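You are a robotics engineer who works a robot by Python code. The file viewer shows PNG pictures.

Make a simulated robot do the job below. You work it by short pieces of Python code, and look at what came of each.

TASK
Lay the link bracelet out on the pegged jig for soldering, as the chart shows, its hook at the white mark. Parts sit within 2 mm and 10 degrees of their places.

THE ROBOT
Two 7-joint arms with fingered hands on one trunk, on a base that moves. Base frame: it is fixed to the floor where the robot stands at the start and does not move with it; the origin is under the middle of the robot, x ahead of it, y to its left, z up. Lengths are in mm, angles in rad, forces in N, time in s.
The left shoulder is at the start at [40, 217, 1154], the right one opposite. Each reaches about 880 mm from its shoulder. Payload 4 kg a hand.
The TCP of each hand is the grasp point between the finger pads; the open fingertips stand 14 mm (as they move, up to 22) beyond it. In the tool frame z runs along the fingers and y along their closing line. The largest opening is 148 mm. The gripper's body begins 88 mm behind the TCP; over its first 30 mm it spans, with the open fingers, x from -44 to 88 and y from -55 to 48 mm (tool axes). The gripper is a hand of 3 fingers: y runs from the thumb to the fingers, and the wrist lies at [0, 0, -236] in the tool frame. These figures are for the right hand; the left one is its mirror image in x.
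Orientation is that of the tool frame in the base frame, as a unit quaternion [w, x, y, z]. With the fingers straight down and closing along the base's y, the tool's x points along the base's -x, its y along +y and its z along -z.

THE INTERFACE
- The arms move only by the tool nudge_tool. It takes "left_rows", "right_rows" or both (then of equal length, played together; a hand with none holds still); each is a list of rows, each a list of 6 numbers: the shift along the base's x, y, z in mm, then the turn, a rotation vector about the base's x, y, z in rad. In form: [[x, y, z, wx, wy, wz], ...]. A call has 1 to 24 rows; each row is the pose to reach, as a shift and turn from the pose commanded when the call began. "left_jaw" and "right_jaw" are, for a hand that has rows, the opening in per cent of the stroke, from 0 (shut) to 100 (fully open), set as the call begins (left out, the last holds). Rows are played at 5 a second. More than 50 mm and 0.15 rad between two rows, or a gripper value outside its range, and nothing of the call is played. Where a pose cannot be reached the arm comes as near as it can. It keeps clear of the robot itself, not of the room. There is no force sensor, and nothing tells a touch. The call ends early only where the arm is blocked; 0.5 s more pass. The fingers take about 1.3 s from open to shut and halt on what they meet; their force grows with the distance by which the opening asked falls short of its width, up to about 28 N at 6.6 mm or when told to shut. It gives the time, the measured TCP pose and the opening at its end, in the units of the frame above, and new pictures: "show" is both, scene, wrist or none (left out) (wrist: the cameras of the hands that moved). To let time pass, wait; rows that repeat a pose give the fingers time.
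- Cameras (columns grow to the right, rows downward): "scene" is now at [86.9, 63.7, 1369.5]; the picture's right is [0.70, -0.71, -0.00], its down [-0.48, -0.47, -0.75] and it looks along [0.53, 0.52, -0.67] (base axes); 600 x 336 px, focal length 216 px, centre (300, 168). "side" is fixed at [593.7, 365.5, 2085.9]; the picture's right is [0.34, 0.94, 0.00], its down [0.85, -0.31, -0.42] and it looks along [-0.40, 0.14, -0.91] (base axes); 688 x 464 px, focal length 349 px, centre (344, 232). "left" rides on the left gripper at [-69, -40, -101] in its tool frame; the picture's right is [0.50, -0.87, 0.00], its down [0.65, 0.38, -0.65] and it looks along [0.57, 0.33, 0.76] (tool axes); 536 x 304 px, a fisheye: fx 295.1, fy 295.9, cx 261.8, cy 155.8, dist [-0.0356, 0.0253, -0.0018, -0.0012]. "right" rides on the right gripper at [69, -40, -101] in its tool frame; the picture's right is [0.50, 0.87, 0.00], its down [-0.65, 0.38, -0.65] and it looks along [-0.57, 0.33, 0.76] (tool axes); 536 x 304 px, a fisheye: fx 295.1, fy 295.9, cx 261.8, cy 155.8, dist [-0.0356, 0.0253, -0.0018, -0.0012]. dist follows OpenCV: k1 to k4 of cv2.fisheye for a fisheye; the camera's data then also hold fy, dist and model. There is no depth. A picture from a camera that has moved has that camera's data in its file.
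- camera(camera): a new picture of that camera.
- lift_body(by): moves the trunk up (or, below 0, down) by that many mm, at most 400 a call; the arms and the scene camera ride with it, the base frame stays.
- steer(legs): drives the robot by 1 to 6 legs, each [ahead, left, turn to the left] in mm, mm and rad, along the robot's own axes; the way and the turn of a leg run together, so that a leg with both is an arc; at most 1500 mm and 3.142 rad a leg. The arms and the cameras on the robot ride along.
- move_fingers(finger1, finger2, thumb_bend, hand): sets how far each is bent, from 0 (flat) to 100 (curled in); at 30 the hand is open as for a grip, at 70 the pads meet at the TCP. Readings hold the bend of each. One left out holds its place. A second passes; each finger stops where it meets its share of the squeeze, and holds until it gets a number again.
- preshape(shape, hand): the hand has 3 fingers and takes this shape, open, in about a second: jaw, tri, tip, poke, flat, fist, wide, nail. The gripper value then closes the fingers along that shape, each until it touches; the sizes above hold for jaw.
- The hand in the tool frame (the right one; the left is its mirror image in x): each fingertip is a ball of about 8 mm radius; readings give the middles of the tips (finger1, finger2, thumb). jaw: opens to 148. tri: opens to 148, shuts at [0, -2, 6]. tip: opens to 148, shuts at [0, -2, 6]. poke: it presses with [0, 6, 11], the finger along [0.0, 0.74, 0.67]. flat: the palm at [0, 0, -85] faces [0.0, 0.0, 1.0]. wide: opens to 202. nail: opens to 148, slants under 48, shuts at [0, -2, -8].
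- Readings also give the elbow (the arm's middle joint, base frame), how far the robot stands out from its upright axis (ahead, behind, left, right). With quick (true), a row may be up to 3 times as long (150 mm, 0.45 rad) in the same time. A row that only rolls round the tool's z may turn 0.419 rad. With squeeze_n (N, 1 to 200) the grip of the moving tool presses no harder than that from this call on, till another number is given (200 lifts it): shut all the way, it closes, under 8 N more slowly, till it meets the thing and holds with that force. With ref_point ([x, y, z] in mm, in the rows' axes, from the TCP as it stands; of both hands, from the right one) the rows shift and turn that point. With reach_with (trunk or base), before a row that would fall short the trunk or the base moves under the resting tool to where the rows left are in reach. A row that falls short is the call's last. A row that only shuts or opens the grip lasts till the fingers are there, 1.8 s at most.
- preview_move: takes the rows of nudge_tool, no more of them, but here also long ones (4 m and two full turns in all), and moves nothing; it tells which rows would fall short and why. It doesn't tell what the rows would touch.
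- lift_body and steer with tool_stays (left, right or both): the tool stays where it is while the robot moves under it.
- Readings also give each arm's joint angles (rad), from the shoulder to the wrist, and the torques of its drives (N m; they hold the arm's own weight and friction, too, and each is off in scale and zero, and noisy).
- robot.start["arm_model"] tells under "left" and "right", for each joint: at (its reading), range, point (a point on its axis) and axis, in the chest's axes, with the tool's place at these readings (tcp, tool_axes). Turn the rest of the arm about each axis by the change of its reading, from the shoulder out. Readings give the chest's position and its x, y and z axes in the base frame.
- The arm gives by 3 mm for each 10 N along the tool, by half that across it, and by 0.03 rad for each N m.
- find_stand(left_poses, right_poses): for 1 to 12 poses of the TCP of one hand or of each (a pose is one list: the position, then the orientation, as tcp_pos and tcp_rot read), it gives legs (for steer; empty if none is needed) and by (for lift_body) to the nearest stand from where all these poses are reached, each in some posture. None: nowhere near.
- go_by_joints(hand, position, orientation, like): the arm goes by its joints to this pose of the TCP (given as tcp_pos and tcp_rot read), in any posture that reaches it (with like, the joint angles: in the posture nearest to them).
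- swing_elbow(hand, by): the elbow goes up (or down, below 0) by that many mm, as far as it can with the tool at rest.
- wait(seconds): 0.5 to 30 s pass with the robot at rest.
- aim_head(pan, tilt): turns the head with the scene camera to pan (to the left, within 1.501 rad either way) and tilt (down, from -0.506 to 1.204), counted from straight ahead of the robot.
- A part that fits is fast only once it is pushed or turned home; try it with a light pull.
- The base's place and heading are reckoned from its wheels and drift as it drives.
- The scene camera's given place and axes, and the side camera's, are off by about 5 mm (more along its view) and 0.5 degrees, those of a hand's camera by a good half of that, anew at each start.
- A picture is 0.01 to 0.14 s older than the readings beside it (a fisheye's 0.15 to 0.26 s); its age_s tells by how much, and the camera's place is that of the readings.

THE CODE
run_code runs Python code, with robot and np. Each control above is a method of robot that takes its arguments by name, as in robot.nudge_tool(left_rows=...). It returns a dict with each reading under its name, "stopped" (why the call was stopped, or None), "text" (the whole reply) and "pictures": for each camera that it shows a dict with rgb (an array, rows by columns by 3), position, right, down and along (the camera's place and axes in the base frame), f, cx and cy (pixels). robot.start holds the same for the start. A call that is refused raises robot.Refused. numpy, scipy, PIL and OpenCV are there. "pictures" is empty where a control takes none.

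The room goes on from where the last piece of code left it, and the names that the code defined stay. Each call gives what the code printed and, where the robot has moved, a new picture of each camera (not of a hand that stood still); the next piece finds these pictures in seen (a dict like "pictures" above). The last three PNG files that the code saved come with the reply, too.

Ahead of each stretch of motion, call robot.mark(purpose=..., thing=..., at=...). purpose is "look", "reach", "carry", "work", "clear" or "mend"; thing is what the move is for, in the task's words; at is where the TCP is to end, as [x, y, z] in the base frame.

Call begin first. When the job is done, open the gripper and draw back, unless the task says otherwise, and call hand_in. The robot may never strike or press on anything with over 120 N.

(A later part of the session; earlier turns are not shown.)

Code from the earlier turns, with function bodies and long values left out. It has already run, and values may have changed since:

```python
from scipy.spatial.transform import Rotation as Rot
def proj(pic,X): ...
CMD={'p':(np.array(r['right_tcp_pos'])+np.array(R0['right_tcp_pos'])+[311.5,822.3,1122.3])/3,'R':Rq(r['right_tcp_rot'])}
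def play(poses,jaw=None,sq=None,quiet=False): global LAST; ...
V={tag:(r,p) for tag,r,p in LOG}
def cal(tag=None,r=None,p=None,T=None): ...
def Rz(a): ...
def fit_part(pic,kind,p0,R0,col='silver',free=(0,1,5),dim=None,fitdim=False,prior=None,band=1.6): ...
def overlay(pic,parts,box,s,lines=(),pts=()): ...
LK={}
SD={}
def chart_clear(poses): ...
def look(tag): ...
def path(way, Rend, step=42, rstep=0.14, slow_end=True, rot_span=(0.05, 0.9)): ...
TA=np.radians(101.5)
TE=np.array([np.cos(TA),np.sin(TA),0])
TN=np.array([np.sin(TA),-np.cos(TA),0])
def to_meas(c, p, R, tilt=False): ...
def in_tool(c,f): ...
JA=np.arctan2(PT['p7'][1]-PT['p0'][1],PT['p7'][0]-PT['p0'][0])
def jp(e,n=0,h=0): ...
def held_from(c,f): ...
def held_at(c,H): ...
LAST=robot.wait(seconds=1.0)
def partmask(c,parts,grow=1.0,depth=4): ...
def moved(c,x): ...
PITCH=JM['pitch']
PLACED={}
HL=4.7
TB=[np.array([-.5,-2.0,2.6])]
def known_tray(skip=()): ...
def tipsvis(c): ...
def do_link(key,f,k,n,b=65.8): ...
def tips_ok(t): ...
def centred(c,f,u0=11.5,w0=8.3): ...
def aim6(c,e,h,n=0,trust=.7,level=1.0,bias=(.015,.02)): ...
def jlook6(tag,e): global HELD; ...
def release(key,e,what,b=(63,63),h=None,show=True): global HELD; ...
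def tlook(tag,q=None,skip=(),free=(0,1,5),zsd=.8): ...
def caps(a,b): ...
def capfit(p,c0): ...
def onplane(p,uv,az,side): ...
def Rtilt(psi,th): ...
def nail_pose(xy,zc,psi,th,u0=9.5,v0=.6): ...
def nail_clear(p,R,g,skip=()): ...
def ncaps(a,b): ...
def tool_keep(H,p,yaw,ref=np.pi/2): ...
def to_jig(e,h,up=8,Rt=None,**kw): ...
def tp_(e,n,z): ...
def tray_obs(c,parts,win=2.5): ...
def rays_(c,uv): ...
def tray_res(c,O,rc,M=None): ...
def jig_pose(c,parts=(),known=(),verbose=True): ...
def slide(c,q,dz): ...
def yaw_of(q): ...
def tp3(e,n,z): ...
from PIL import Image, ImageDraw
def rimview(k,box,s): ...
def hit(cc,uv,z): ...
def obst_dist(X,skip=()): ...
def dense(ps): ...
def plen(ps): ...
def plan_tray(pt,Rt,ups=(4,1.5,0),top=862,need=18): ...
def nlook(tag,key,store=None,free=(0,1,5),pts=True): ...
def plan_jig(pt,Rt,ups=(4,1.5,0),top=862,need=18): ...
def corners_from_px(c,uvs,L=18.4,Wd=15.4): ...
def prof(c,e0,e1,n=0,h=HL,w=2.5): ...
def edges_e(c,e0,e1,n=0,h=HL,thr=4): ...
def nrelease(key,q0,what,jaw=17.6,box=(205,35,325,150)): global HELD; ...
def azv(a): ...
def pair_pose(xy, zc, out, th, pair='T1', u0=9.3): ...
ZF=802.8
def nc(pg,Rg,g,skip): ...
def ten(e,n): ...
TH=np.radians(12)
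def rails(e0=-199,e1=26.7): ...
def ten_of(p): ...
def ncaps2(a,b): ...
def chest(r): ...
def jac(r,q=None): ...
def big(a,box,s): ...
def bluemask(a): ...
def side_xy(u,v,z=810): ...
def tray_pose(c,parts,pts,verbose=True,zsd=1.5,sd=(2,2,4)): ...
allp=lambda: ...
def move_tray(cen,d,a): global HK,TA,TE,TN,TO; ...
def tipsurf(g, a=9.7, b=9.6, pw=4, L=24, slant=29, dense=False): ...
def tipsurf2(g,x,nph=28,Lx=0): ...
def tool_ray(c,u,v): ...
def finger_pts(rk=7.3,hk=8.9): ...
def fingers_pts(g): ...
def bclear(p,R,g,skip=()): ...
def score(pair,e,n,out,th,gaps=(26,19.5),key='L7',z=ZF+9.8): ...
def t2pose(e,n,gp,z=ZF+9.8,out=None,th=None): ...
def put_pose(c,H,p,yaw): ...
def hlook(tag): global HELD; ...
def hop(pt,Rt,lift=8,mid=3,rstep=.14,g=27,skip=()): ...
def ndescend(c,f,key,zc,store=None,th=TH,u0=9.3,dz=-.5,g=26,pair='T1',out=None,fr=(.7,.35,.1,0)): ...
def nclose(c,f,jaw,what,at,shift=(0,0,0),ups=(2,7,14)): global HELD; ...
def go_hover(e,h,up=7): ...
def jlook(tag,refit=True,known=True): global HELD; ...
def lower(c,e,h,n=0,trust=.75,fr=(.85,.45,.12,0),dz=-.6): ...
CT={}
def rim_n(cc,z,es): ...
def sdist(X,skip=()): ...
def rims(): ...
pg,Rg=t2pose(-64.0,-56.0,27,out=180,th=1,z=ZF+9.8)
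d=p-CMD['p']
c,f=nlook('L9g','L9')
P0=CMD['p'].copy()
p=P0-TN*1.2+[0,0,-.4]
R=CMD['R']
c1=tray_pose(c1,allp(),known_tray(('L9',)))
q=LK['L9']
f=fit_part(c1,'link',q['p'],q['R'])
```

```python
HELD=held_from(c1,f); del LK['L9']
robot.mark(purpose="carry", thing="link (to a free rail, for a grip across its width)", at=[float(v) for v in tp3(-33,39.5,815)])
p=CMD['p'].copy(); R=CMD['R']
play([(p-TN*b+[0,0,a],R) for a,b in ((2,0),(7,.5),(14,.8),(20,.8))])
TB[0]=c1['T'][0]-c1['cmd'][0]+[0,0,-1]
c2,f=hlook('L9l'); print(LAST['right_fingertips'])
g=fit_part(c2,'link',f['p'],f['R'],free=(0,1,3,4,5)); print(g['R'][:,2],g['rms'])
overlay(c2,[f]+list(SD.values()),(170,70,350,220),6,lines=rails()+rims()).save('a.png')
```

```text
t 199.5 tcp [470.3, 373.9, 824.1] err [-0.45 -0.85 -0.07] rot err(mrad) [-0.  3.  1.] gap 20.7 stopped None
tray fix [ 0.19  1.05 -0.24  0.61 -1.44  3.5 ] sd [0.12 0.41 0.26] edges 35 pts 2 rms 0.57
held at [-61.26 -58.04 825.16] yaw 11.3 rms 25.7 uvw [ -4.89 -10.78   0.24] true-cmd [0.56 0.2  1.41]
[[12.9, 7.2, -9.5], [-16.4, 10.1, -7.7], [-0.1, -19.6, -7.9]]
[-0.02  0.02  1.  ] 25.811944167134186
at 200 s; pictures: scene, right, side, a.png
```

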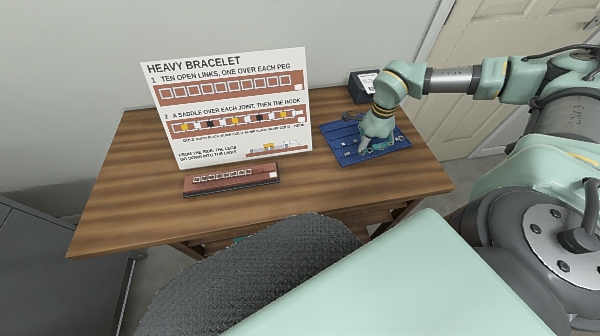

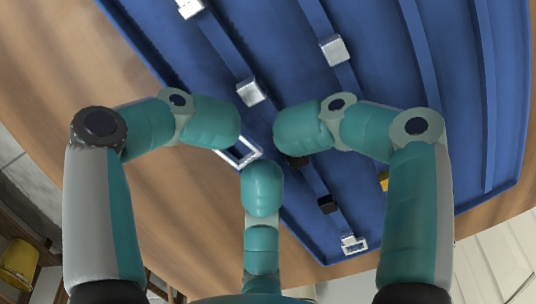

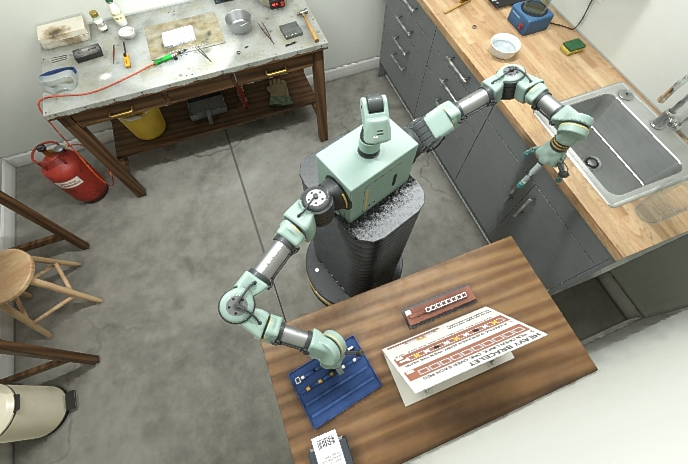

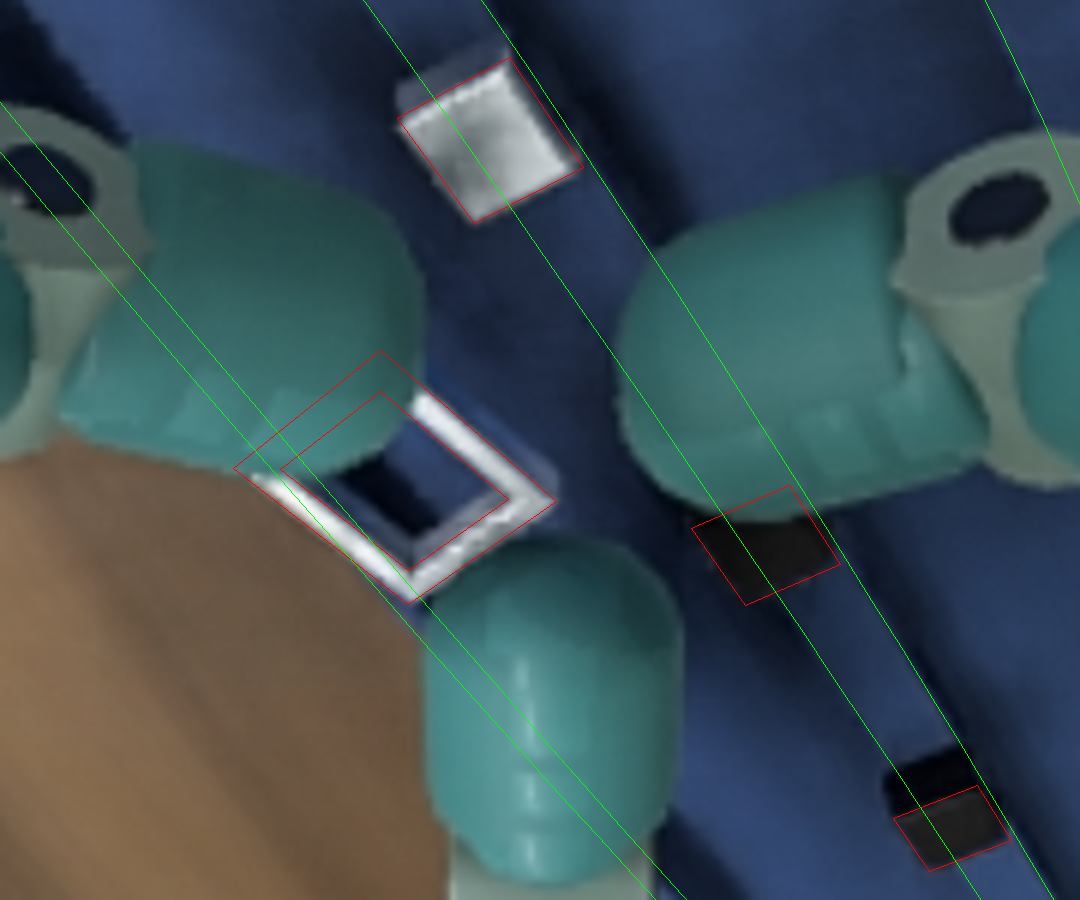

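```python
def plan_put(c,e0,n0,off,extra=0.,top=None):
    pp,Rp=put_pose(c,HELD,tp3(e0,n0,813.8),TA)
    if extra:
        Rp=Rot.from_rotvec(extra).as_matrix()@Rp; pp=tp3(e0,n0,813.8)-Rp@HELD['p']
    R=Rp@c['T'][1].T@c['cmd'][1]; p=pp-off; P0=CMD['p']; top=max(P0[2]+4,p[2]+16) if top is None else top
    d=(p-P0)*[1,1,0]; d/=np.linalg.norm(d)
    ps=path([[*(P0+d*12)[:2],top],[*(p-d*8)[:2],top],p+[0,0,7]],R,step=36)+[(p+[0,0,a],R) for a in (3,.8,0)]
    print(len(ps),[min(min(v[1],v[3]) for v in bclear(x+off,R_,20).values()) for x,R_ in ps],'chart',round(chart_clear(ps)),bclear(pp,Rp,27)); return ps
pg,Rg=pair_pose(ten(-32.5,39.5),809.4+9.3,TA,TH,'T1',9.3); print(bclear(pg,Rg,27),chart_clear([(pg+[0,0,a],Rg) for a in (0,15,40)]))
OFF=np.array([-2.4,0.2,3.5])
ps=plan_put(c2,-32.5,39.5,OFF,extra=-np.radians(2)*TE)
```

```text
{'f1': ('rail3', 4.2, 'S2', 46.1), 'f2': ('rail2', 6.4, 'G1', 28.6), 'th': ('rail1', 4.2, 'S1', 4.3)} 19.92734522570167
Traceback (most recent call last):
  File "code144", line 11, in <module>
    ps=plan_put(c2,-32.5,39.5,OFF,extra=-np.radians(2)*TE)
  File "code144", line 3, in plan_put
    if extra:
       ^^^^^
ValueError: The truth value of an array with more than one element is ambiguous. Use a.any() or a.all()
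at 200 s; pictures: none, as the robot has not moved
```

```python
def plan_put(c,e0,n0,off,extra=None,top=None):
    pp,Rp=put_pose(c,HELD,tp3(e0,n0,813.8),TA)
    if extra is not None:
        Rp=Rot.from_rotvec(extra).as_matrix()@Rp; pp=tp3(e0,n0,813.8)-Rp@HELD['p']
    R=Rp@c['T'][1].T@c['cmd'][1]; p=pp-off; P0=CMD['p']; top=max(P0[2]+4,p[2]+16) if top is None else top
    d=(p-P0)*[1,1,0]; d/=np.linalg.norm(d)
    ps=path([[*(P0+d*12)[:2],top],[*(p-d*8)[:2],top],p+[0,0,7]],R,step=36)+[(p+[0,0,a],R) for a in (3,.8,0)]
    cl=[min(min(v[1],v[3]) for v in bclear(x+off,R_,20).values()) for x,R_ in ps]
    print(len(ps),cl,'chart',round(chart_clear(ps)),bclear(pp,Rp,27)); assert min(cl[:-3])>4; return ps
ps=plan_put(c2,-32.5,39.5,OFF,extra=-np.radians(2)*TE)
play(ps); TB[0]=OFF.copy()
c,f=hlook('put')
overlay(c,[f]+list(SD.values()),(150,30,390,220),4,lines=rails()).save('a.png')
```

```text
7 [10.0, 13.0, 14.8, 7.2, 3.2, 1.0, 0.2] chart 36 {'f1': ('rail3', 2.2, 'S2', 59.8), 'f2': ('rail2', 0.2, 'G1', 16.6), 'th': ('rail2', 0.4, 'S1', 23.3)}
t 201.3 tcp [562.5, 417.4, 814.9] err [-1.58 -1.51  3.78] rot err(mrad) [-3. -1. -3.] gap 20.4 stopped None
(pictures until still: 4 )
tray fix [-0.14 -1.62  1.41 -0.63  0.8   2.61] sd [0.15 0.61 0.35] edges 26 pts 2 rms 0.65
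held at [-34.08  39.16 815.17] yaw -0.1 rms 24.5 uvw [ -4.89 -10.67   0.25] true-cmd [-2.54 -1.42  4.91]
at 201 s; pictures: scene, right, side, a.png
```

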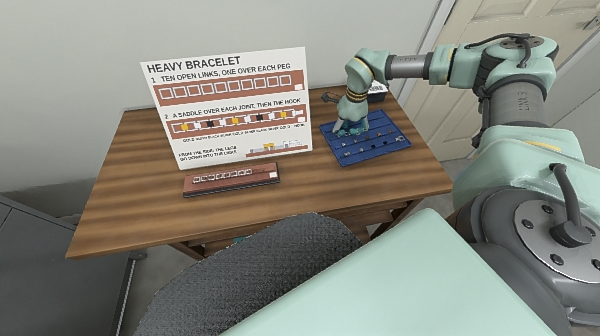

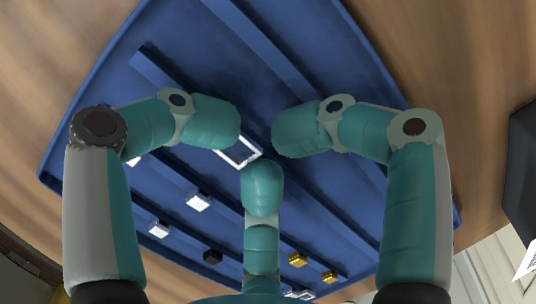

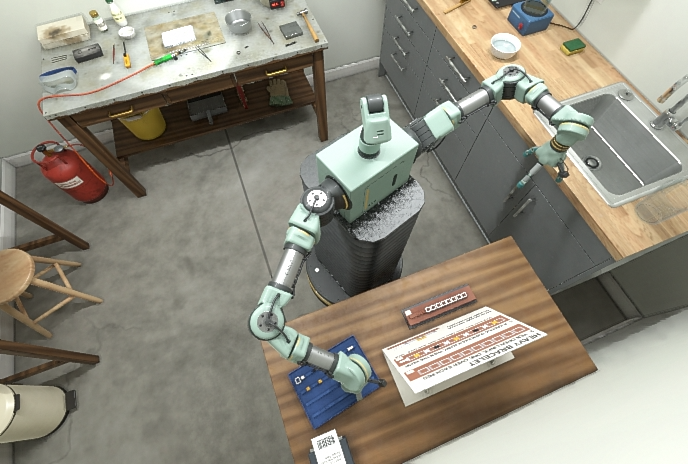

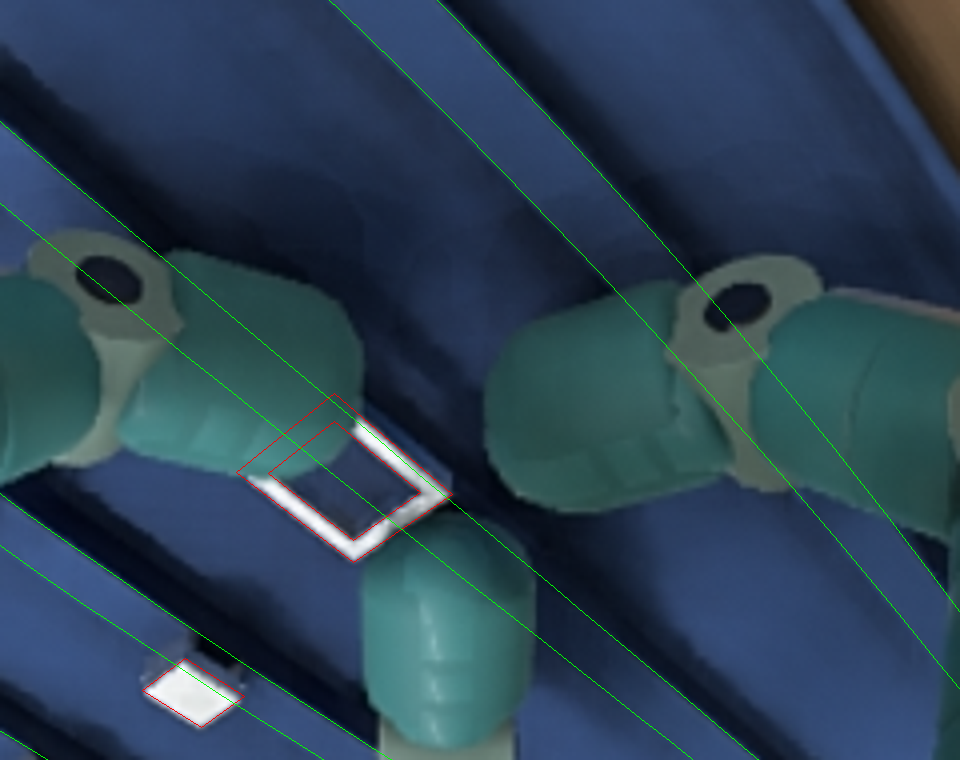

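```python
p=CMD['p']+TN*.5+TE*.8+[0,0,-1.6]; R=CMD['R']
play([(p,R)])
c,f=hlook('put2')
assert abs(ten_of(f['p'])[1]-39.5)<1.6 and f['p'][2]<814.6
robot.mark(purpose="clear", thing="link (on the free rail)", at=[float(v) for v in c['T'][0]+[0,0,8]])
play([(p,R)],jaw=18.2)
LK['L9']=dict(f,p=tp3(*ten_of(f['p'])[:2],813.)); HELD=None
c,f=nlook('put3','L9'); LK['L9']=f; print(ten_of(f['p']))
assert f['rms']<30 and abs(ten_of(f['p'])[1]-39.5)<2.5
pg,Rg=pair_pose(f['p'][:2],809.4+9.2,yaw_of(f)%np.pi,TH,'T1',9.3); print(bclear(pg,Rg,27))
OFF=np.array([-1.2,-1,3.2])
ps,cl=hop(pg-OFF+[0,0,8],Rg); print(chart_clear(ps)); assert min(cl[1:])>2 and chart_clear(ps)>14
robot.mark(purpose="reach", thing="link (across its width)", at=[float(v) for v in pg])
play(ps)
TB[0]=OFF.copy()
c,f=nlook('L9h3','L9'); print(ten_of(f['p']),LAST['right_fingertips'])
overlay(c,[f]+list(SD.values()),(150,30,390,220),4,lines=rails()).save('a.png')
```

```text
t 201.7 tcp [563.1, 418.3, 813.3] err [-1.32 -1.49  3.78] rot err(mrad) [-5. -2. -3.] gap 20.5 stopped None
(pictures until still: 4 )
tray fix [-0.27 -0.16  0.61  1.17  1.3   2.66] sd [0.14 0.58 0.36] edges 26 pts 2 rms 0.58
held at [-33.37  39.37 814.18] yaw -0.2 rms 24.7 uvw [ -4.87 -10.69   0.25] true-cmd [-2.81 -1.58  5.51]
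t 202.9 tcp [562.2, 417.8, 812.6] err [-2.22 -1.99  3.08] rot err(mrad) [-3. -1. -3.] gap 26.5 stopped None
tray fix [-0.21  0.47 -0.69  0.19  1.21  2.81] sd [0.15 0.57 0.38] edges 25 pts 2 rms 0.63
part moved [-0.1  0.2  0. ] yaw 98.1 in tool [ -5.09 -10.57  -0.39] 39.3 rms 23.9 true-cmd [-2.86 -1.12  3.7 ] read-cmd [-2.22 -1.99  3.08]
[-33.16  39.3  813.  ]
{'f1': ('rail3', 4.2, 'L9', 3.4), 'f2': ('rail2', 6.3, 'L9', 15.9), 'th': ('rail1', 4.2, 'S1', 3.2)}
9 rows; clear [1.3, 6.5, 6.9, 7.2, 6.8, 7.1, 8.1, 8.7, 7.6]
18.41222752392538
t 205.2 tcp [551.2, 409.9, 821.8] err [-0.65 -0.49  1.61] rot err(mrad) [-2. -4. -9.] gap 26.6 stopped None
(pictures until still: 7 )
tray fix [ 1.07  1.47  0.36  1.6  -0.32 -5.92] sd [0.11 0.41 0.17] edges 28 pts 3 rms 0.65
part moved [ 0.33 -0.04  0.  ] yaw 98.6 in tool [10.8  -0.75  8.1 ] 1.3 rms 15.5 true-cmd [0.18 0.64 2.99] read-cmd [-0.65 -0.49  1.61]
[-33.26  39.62 813.  ] [[17.7, 11.2, -8.2], [-18.4, 11.5, -7.7], [0.3, -20.7, -7.8]]
at 205 s; pictures: scene, right, side, a.png
```

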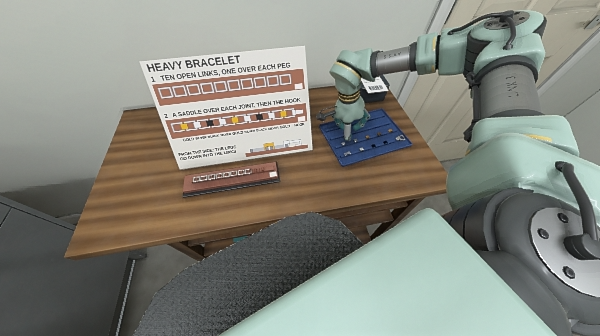

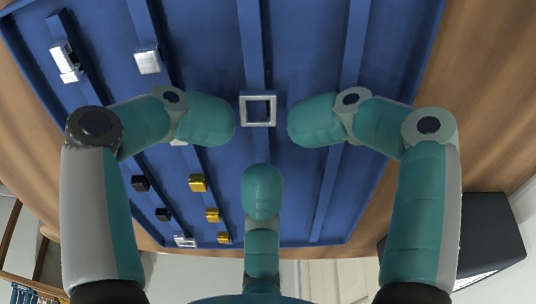

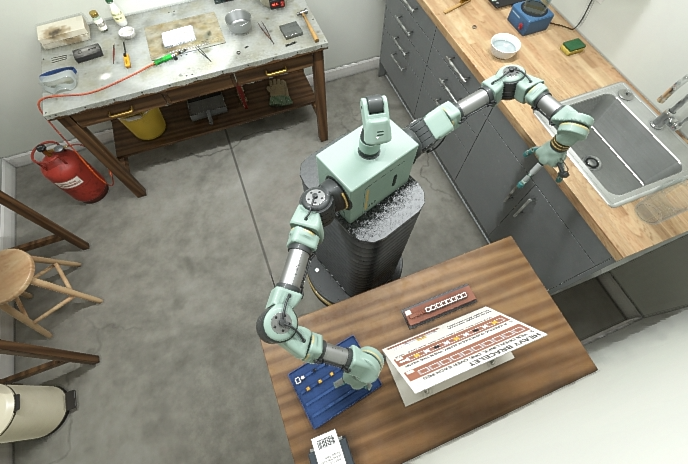

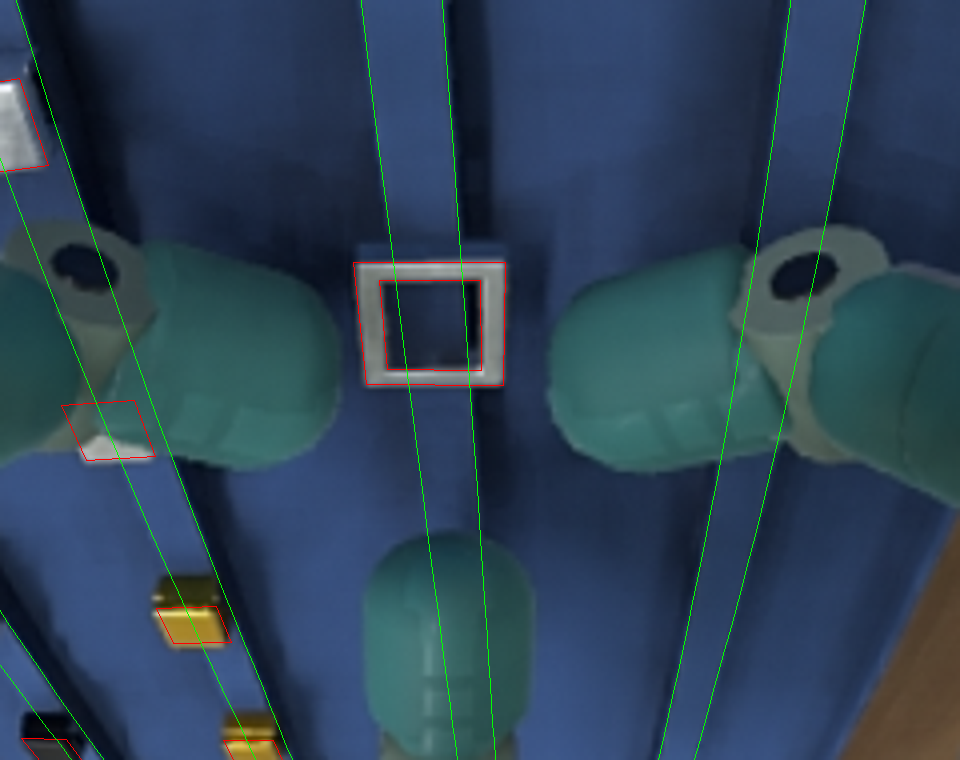

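```python
LK['L9']=f
c,f=ndescend(c,f,'L9',809.4+9.3,dz=-1.0)
a,b=in_tool(c,f)
if abs(a[0]-10.7)<1.8 and abs(a[1]-.6)<1.3 and -1<a[2]<1.8:
    c1,c2,f1=nclose(c,f,10.6,'link',jp(1*PITCH,0,6))
else: overlay(c,[f],(185,40,345,170),6).save('a.png')
```

```text
plan {'f1': ('rail3', 4.4, 'L9', 3.1), 'f2': ('rail2', 6.3, 'L9', 15.5), 'th': ('rail1', 4.7, 'L9', 3.4)}
step [-0.97 -1.67 -8.69]
tray fix [-0.57 -0.45  0.83 -1.59  0.26  5.02] sd [0.1  0.39 0.12] edges 29 pts 3 rms 0.74
part moved [-0.06  0.12  0.  ] yaw 98.1 in tool [11.53  1.99  0.31] -1.3 rms 19.0 true-cmd [-0.88 -0.23  4.26] read-cmd [-1.77 -0.61  3.2 ]
pose err [-0.66 -1.21  0.27]
at 206 s; pictures: scene, right, side, a.png
```

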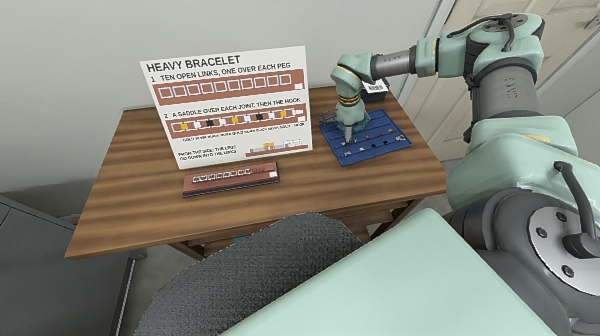

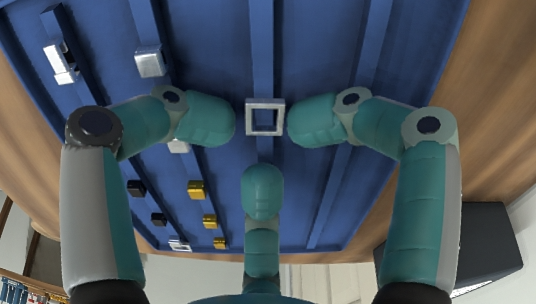

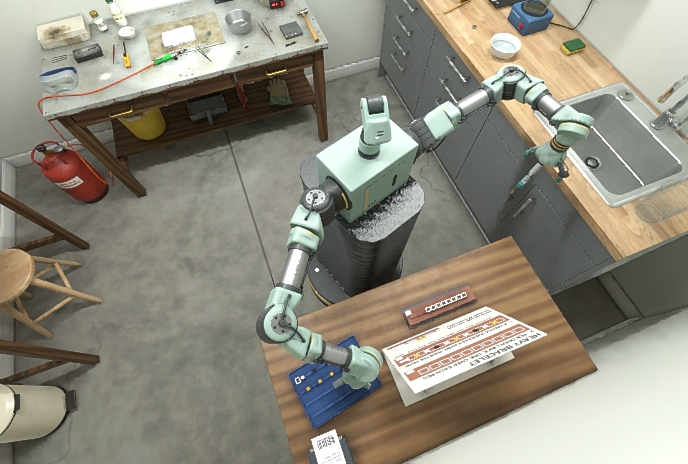

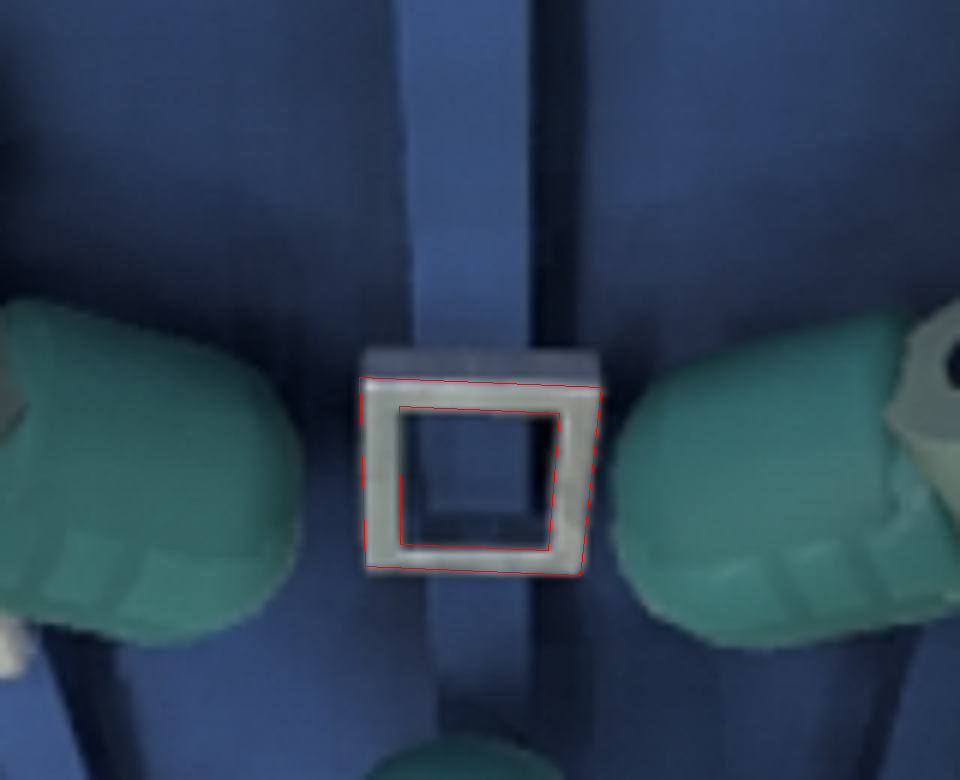

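```python
c1,c2,f1=nclose(c,f,10.6,'link',jp(1*PITCH,0,6),shift=TN*1.1+TE*.3)
```

```text
t 207.1 tcp [551.0, 407.9, 812.8] err [-0.9  -1.31  1.3 ] rot err(mrad) [-3. -4. -3.] gap 18.8 stopped None
(pictures until still: 5 )
t 208.4 tcp [550.5, 407.2, 827.7] err [-1.4  -2.01  2.2 ] rot err(mrad) [-3. -4. -3.] gap 16.3 stopped None
held (array([10.05,  0.31,  0.63]), np.float64(-7.1575835310371225)) rms 23.5 normal [-0.    0.01  1.  ] 23.4 [[14.6, 8.9, -8.1], [-11.1, 5.9, -10.9], [-0.3, -17.3, -7.8]]
at 208 s; pictures: scene, right, side, a.png
```

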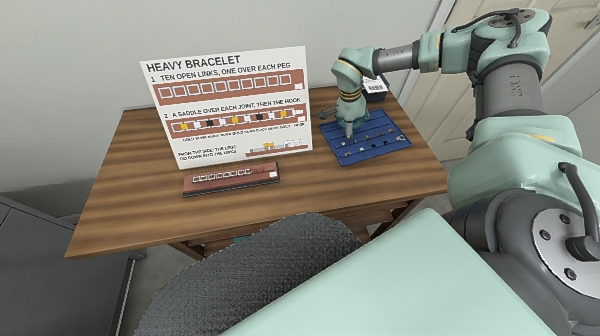

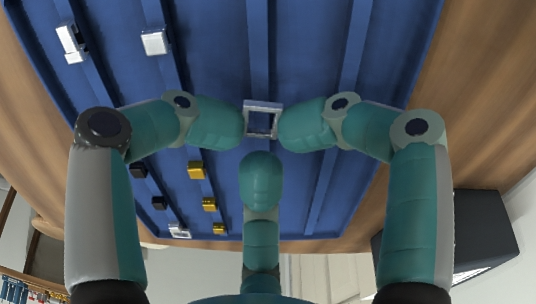

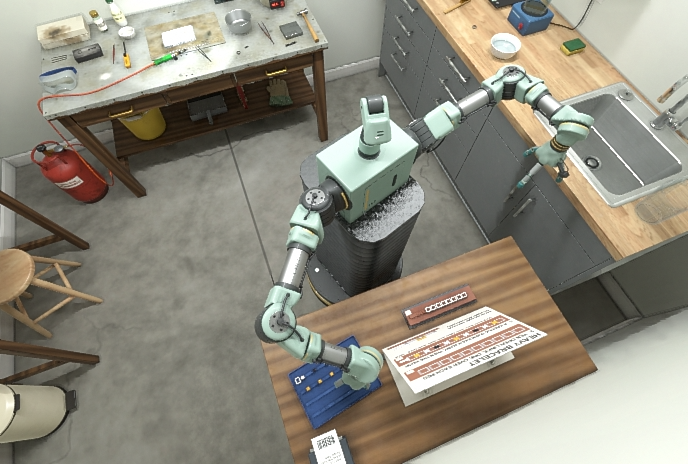

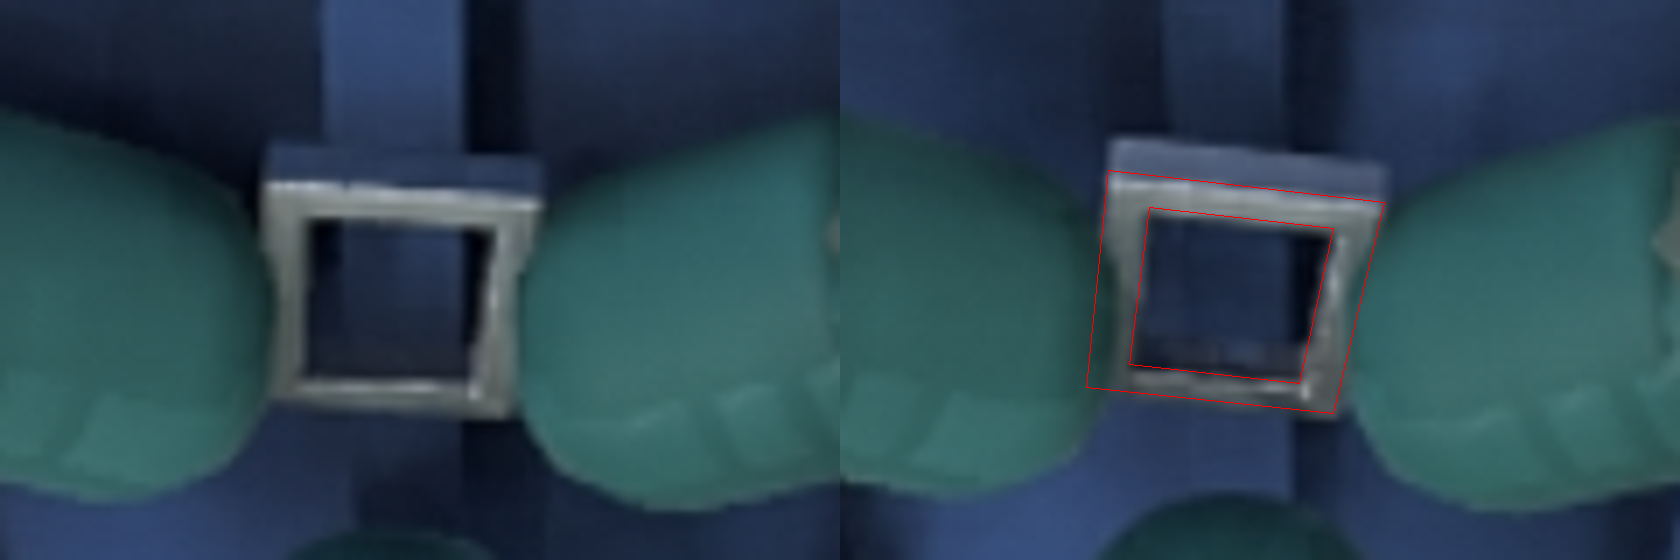

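```python
del LK['L9']
JN1=np.array([-2.0,-2.2,0.4])
c=go_hover(1*PITCH,HL,5.5)
```

```text
13 rows, chart clear 21 16 (455, 505, (0.05, 0.9))
t 212.1 tcp [436.3, 722.6, 836.2] err [-0.87 -0.24  1.1 ] rot err(mrad) [-2. -3. -4.] gap 16.4 stopped None
(pictures until still: 11 )
hover held uvw [10.35  0.58  0.57] rms 29.3 | on jig e,n,h [22.78 -0.4  10.03] yaw 4.4 | true-cmd [-2.71 -0.65  0.25] true-read [-1.86 -1.05 -0.93] obs 17 2
6dof [ 3.88 -0.69 11.9 ] [11.91  0.54 -1.68] [-0.  0.] 3.3 28.5 [[13.7, 8.2, -7.9], [-10.0, 7.2, -10.4], [-0.3, -17.3, -7.8]]
at 212 s; pictures: scene, right, side, a.png
```

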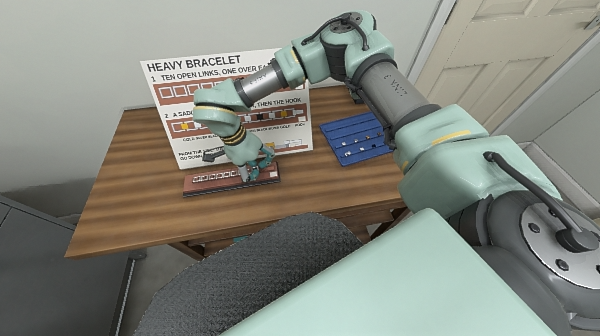

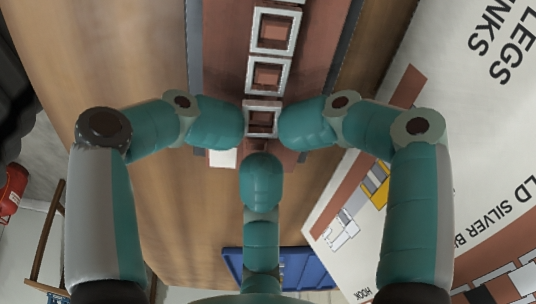

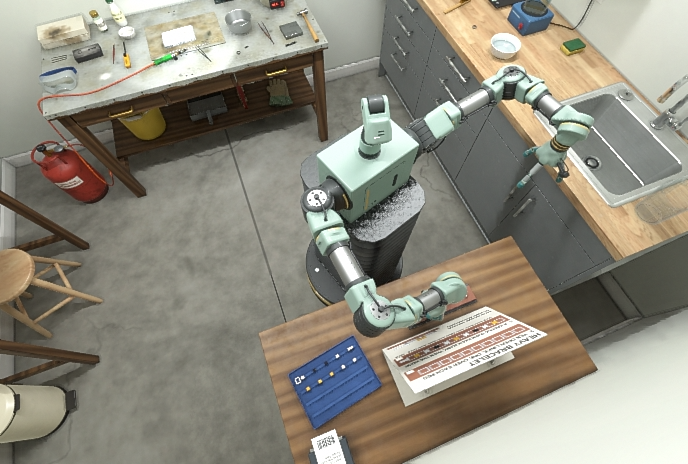

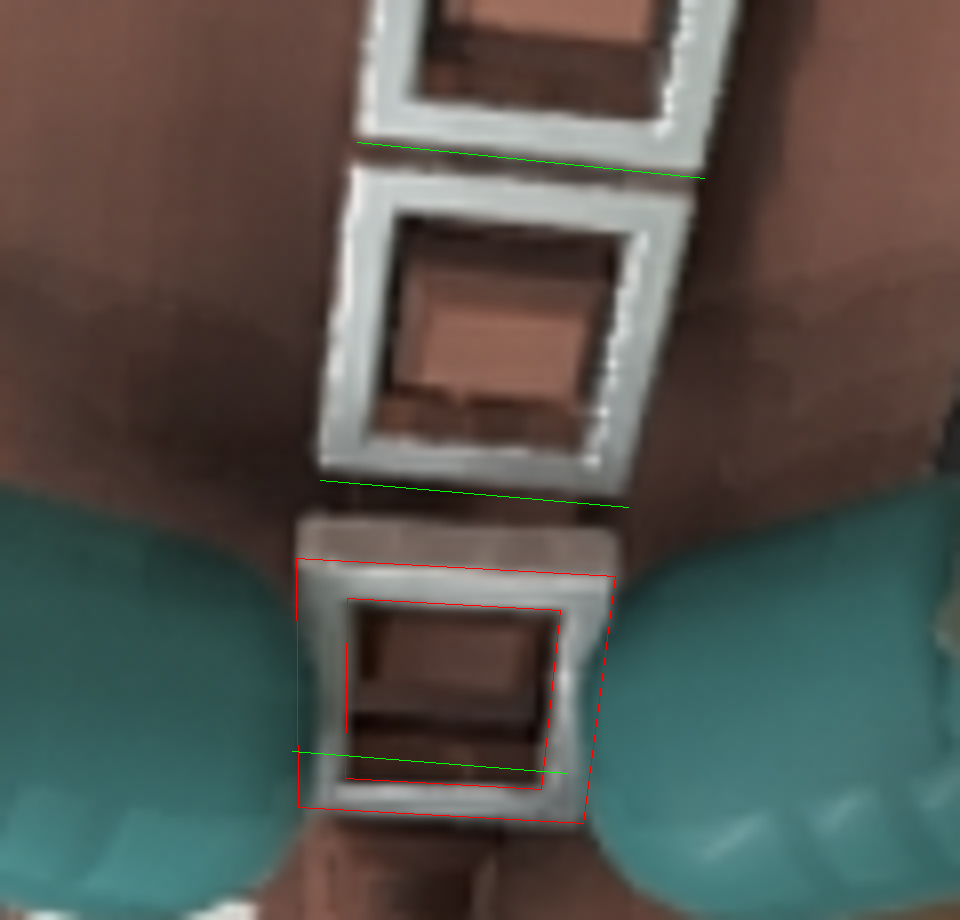

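```python
h_=held_at(c,HELD); h_['R']=Rz(np.radians(-.4))@h_['R']; HELD=held_from(c,h_)
c=lower(c,1*PITCH,7.6,n=-.2,trust=.9,dz=-1.2)
q0=dict(PLACED['L4'],p=jp(1*PITCH,0,HL),R=Rz(JA))
print(np.array(LAST['right_tcp_pos'])-CMD['p'],[(round(float(e-1*PITCH),1),d) for e,d in edges_e(c,.3*PITCH,2.7*PITCH)])
overlay(c,[held_at(c,HELD)]+list(PLACED.values()),(205,35,325,150),8).save('a.png')
```

```text
step e,n,h [-1.76 -0.56 -3.63]
seat held uvw [10.33  0.71  0.57] rms 27.2 | on jig e,n,h [20.38  0.07  7.03] yaw 1.8 | true-cmd [-2.48 -1.3   0.92] true-read [-1.95 -1.33 -1.02] obs 16 2
[-0.97  0.23  2.73] [(-12.8, 13), (-10.0, -14), (-3.3, 4), (3.8, 14), (6.6, -12), (9.7, -4), (12.1, 20), (14.7, -19), (18.0, 8), (27.6, 5), (28.6, 19), (30.8, -19), (32.6, 18), (34.7, -21)]
at 213 s; pictures: scene, right, side, a.png
```

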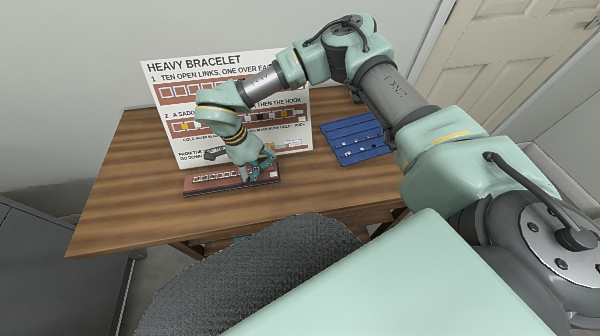

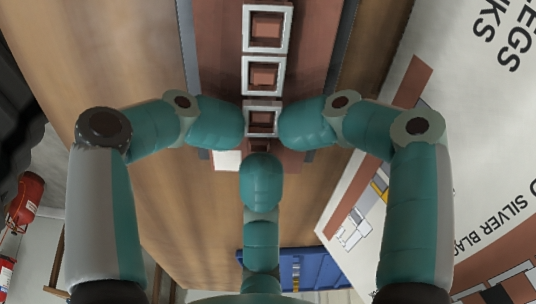

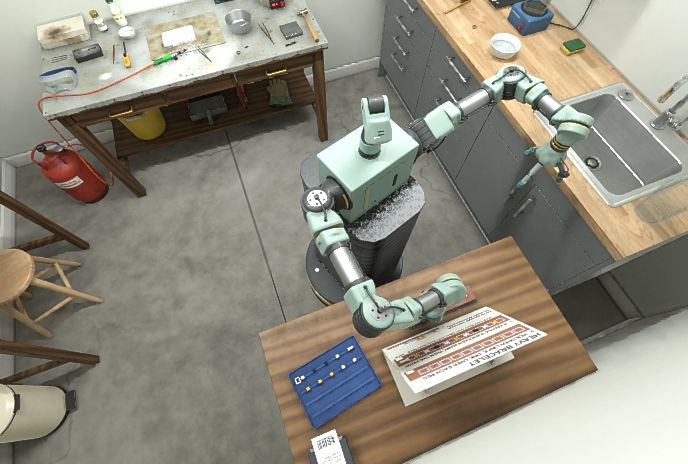

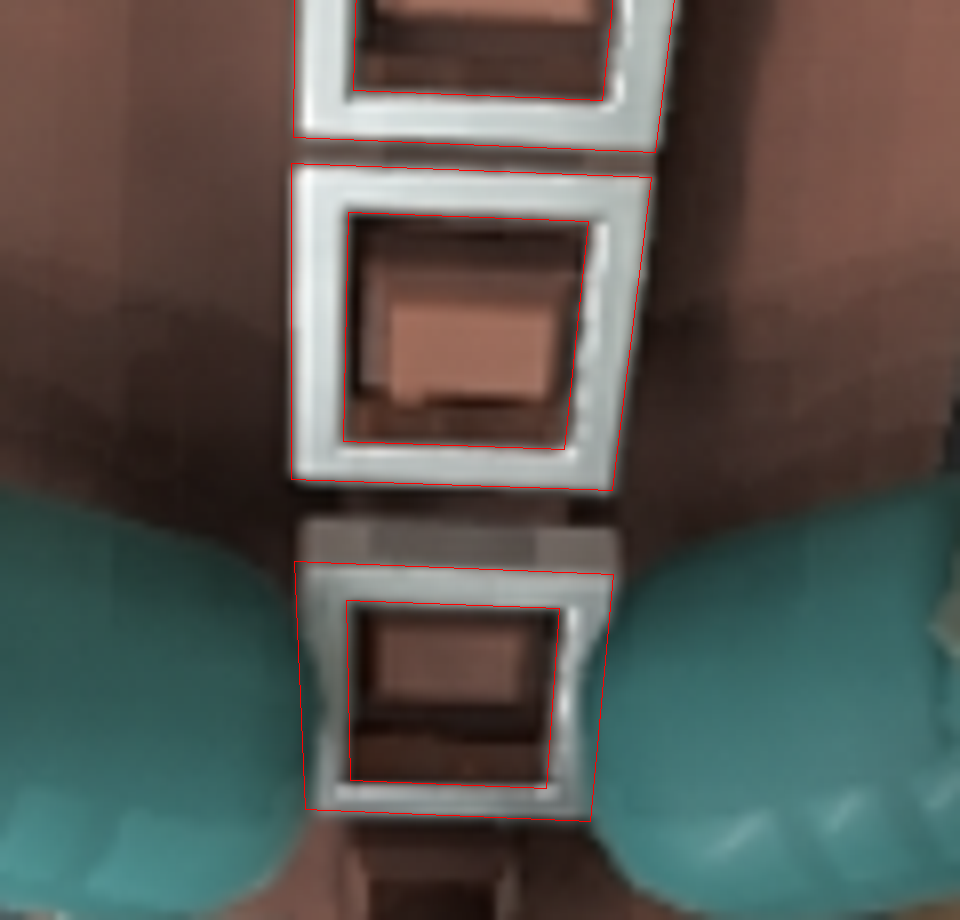

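```python
h_=held_at(c,HELD); h_['R']=Rz(np.radians(-.8))@h_['R']; HELD=held_from(c,h_)
c=lower(c,1*PITCH+.3,4.9,n=-.1,trust=1,fr=(.7,.2,0),dz=0)
print(np.array(LAST['right_tcp_pos'])-CMD['p'],[(round(float(e-1*PITCH),1),d) for e,d in edges_e(c,.3*PITCH,2.7*PITCH)])
overlay(c,[q0]+list(PLACED.values()),(205,35,325,150),8).save('a.png')
```

```text
step e,n,h [ 0.82 -0.34 -2.13]
seat held uvw [10.37  0.57  0.56] rms 22.4 | on jig e,n,h [20.74  0.27  5.42] yaw 0.7 | true-cmd [-1.95 -1.76  1.46] true-read [-2.46 -1.11  0.37] obs 16 1
[ 0.5  -1.17  1.86] [(-10.3, 7), (-7.8, -12), (-2.8, 6), (5.8, 16), (8.5, -14), (12.0, 12), (14.6, -15), (17.8, 4), (23.2, -6), (28.6, 30), (29.2, -4), (31.0, -18), (32.4, 19), (34.7, -22)]
at 214 s; pictures: scene, side, a.png
```

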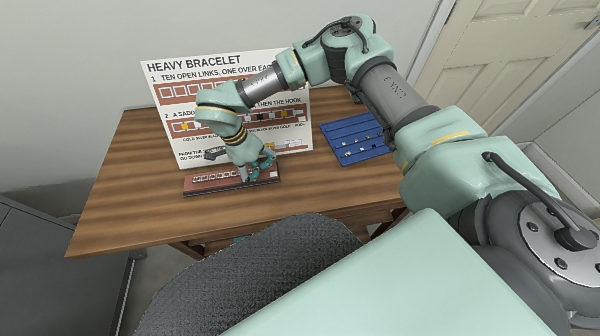

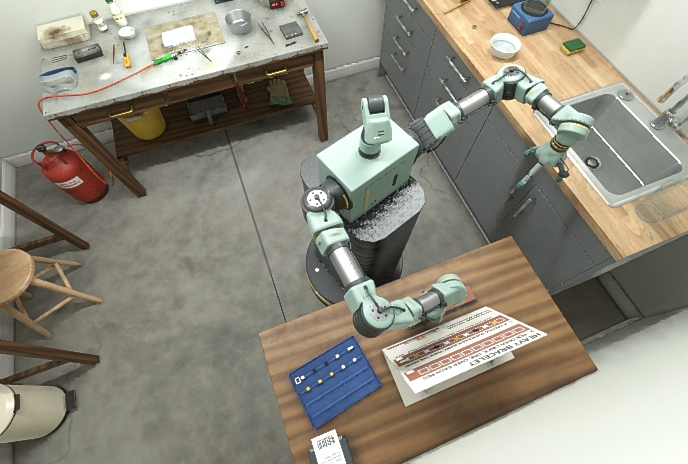

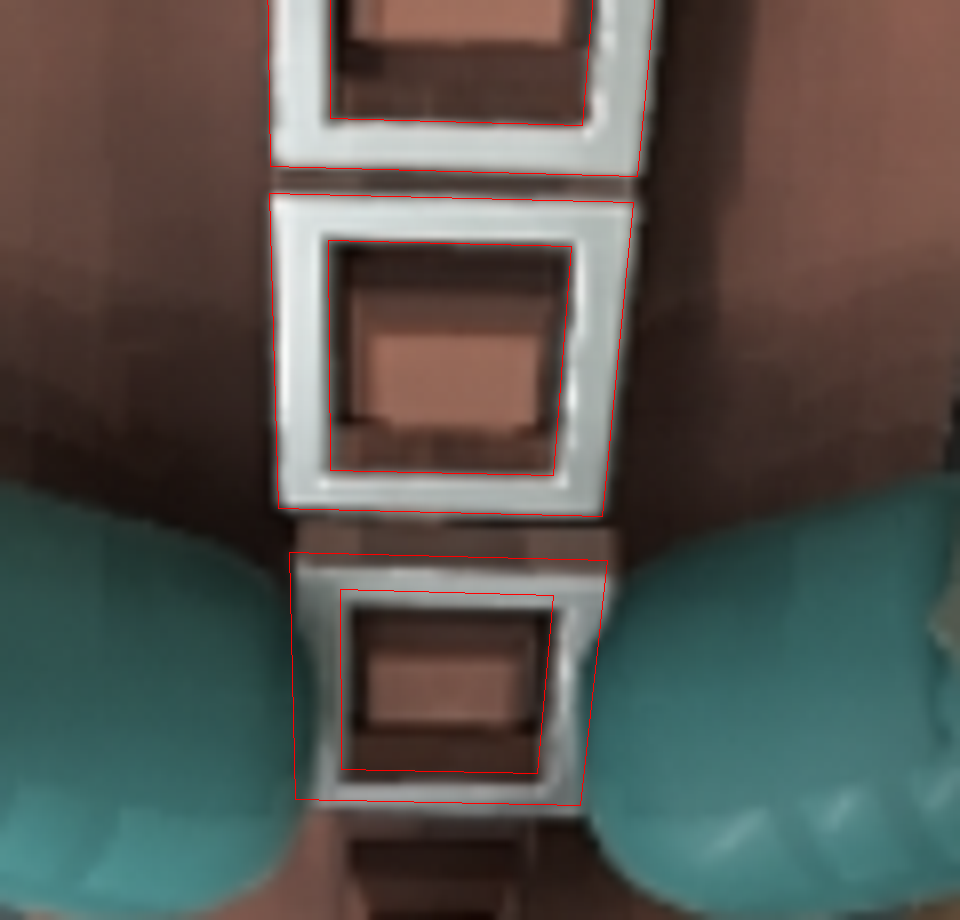

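```python
c,f=nrelease('L1',q0,'link on peg 2 of 10',jaw=18.2)
print([(round(float(e-1*PITCH),1),d) for e,d in edges_e(c,.3*PITCH,2.7*PITCH)], LAST['right_fingertips'])
```

```text
t 215.3 tcp [437.3, 721.0, 831.6] err [ 1.   -0.87  2.26] rot err(mrad) [-8. -1. -2.] gap 26.4 stopped None
(pictures until still: 4 )
lies at [0.46 0.06 4.7 ] yaw -0.2 rms 18.2 | 6dof [0.52 0.07 4.87] normal [0.03 0.02]
[(-12.5, 6), (-9.0, 6), (-6.9, -12), (2.0, -4), (7.3, 17), (9.5, -11), (12.1, 14), (14.6, -13), (18.1, 12), (23.3, -5), (28.7, 23), (29.4, -4), (31.0, -20), (32.4, 26), (34.8, -27)] [[18.3, 9.9, -8.0], [-18.3, 10.1, -9.5], [-0.5, -22.4, -8.2]]
at 215 s; pictures: scene, right, side, a.png
```

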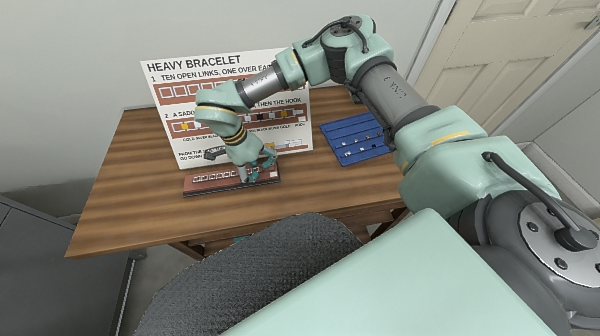

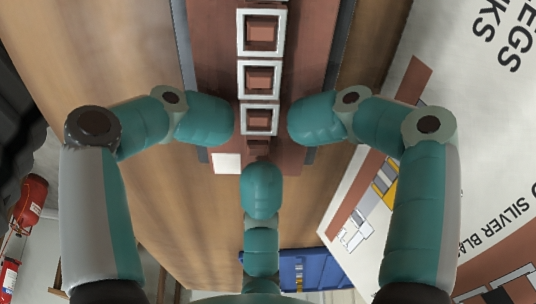

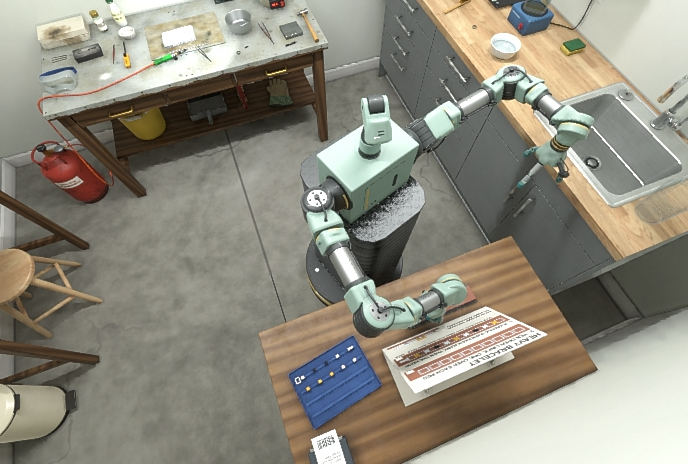

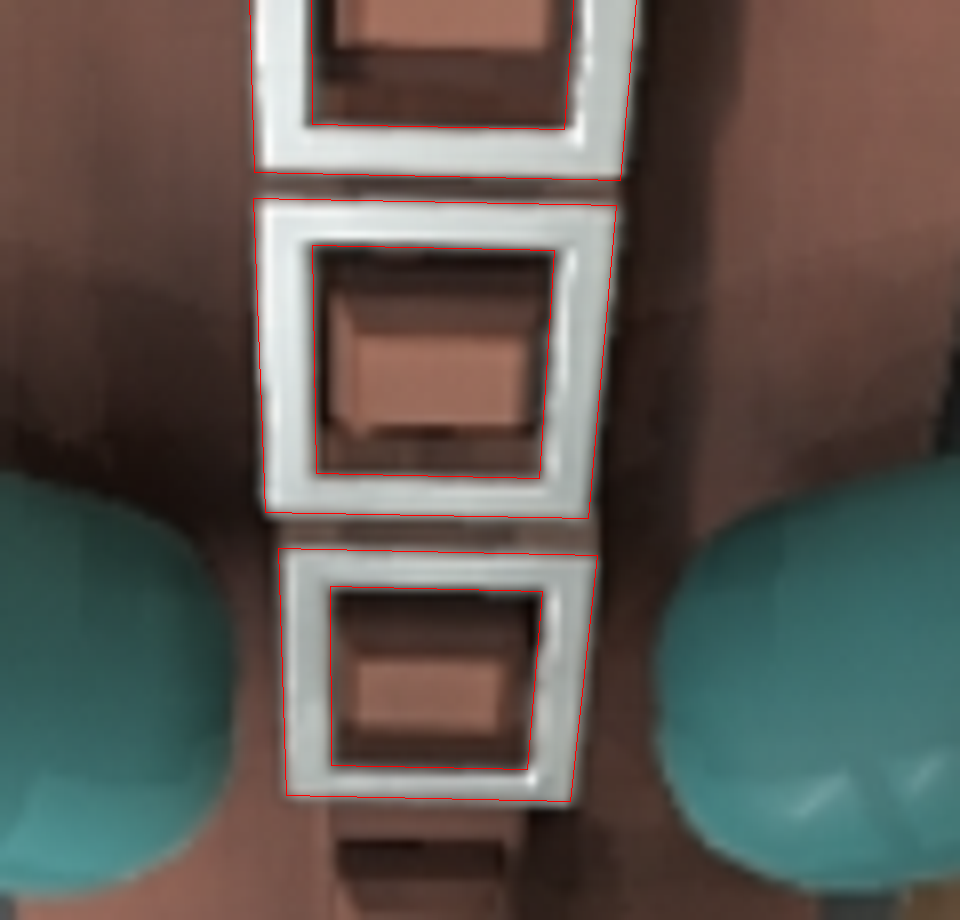

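```python
ks=[k for k in V if k.endswith(('L9h','L9h2','L7h2','L7l','L9l'))]; print(ks)
ims=[]
for k in ks:
    cc=cal(k); cc=tray_pose(moved(cc,np.array([-.5,.5,1.5,0,0,0])),allp(),known_tray(('L9',)),verbose=False); CT[k]=cc
    out=[]
    for y0 in (-11,79):
        q=dict(LK['L8'],p=tp3(-195.5,-40.5,813),R=Rz(TA+np.radians(y0)))
        cm=dict(cc); rgb=cc['rgb'].copy(); rgb[partmask(cc,[SD['S4']],.7,0)]=(40,120,110); cm['rgb']=rgb
        f=fit_part(cm,'link',q['p'],q['R']); print(k,y0,ten_of(f['p']),round(np.degrees(yaw_of(f)-TA)%180,1),round(f['rms'],1)); out.append(f)
    u,v=proj(cc,q['p'])[0].astype(int); ims.append(overlay(cc,[SD['S4'],min(out,key=lambda f:f['rms'])],(u-25,v-22,u+25,v+16),12,lines=rails()))
W_=Image.new('RGB',(1800,912)); [W_.paste(im,((i%3)*600,(i//3)*456)) for i,im in enumerate(ims)]; W_.save('a.png')
```

```text
['86L7h2', '89L7l', '102L9h', '103L9h2', '106L9l']
86L7h2 -11 [-195.16  -40.06  813.  ] 162.3 51.6
86L7h2 79 [-195.95  -40.08  813.  ] 86.3 25.1
89L7l -11 [-194.78  -38.78  813.  ] 176.4 53.4
89L7l 79 [-196.04  -40.1   813.  ] 86.5 28.0
102L9h -11 [-194.81  -38.5   813.  ] 175.2 45.2
102L9h 79 [-195.94  -39.84  813.  ] 84.8 23.7
103L9h2 -11 [-194.24  -39.45  813.  ] 11.6 46.4
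103L9h2 79 [-195.63  -39.58  813.  ] 85.5 23.7
106L9l -11 [-194.67  -39.94  813.  ] 9.0 47.2
106L9l 79 [-196.    -39.82  813.  ] 85.1 21.6
at 215 s; pictures: a.png
```

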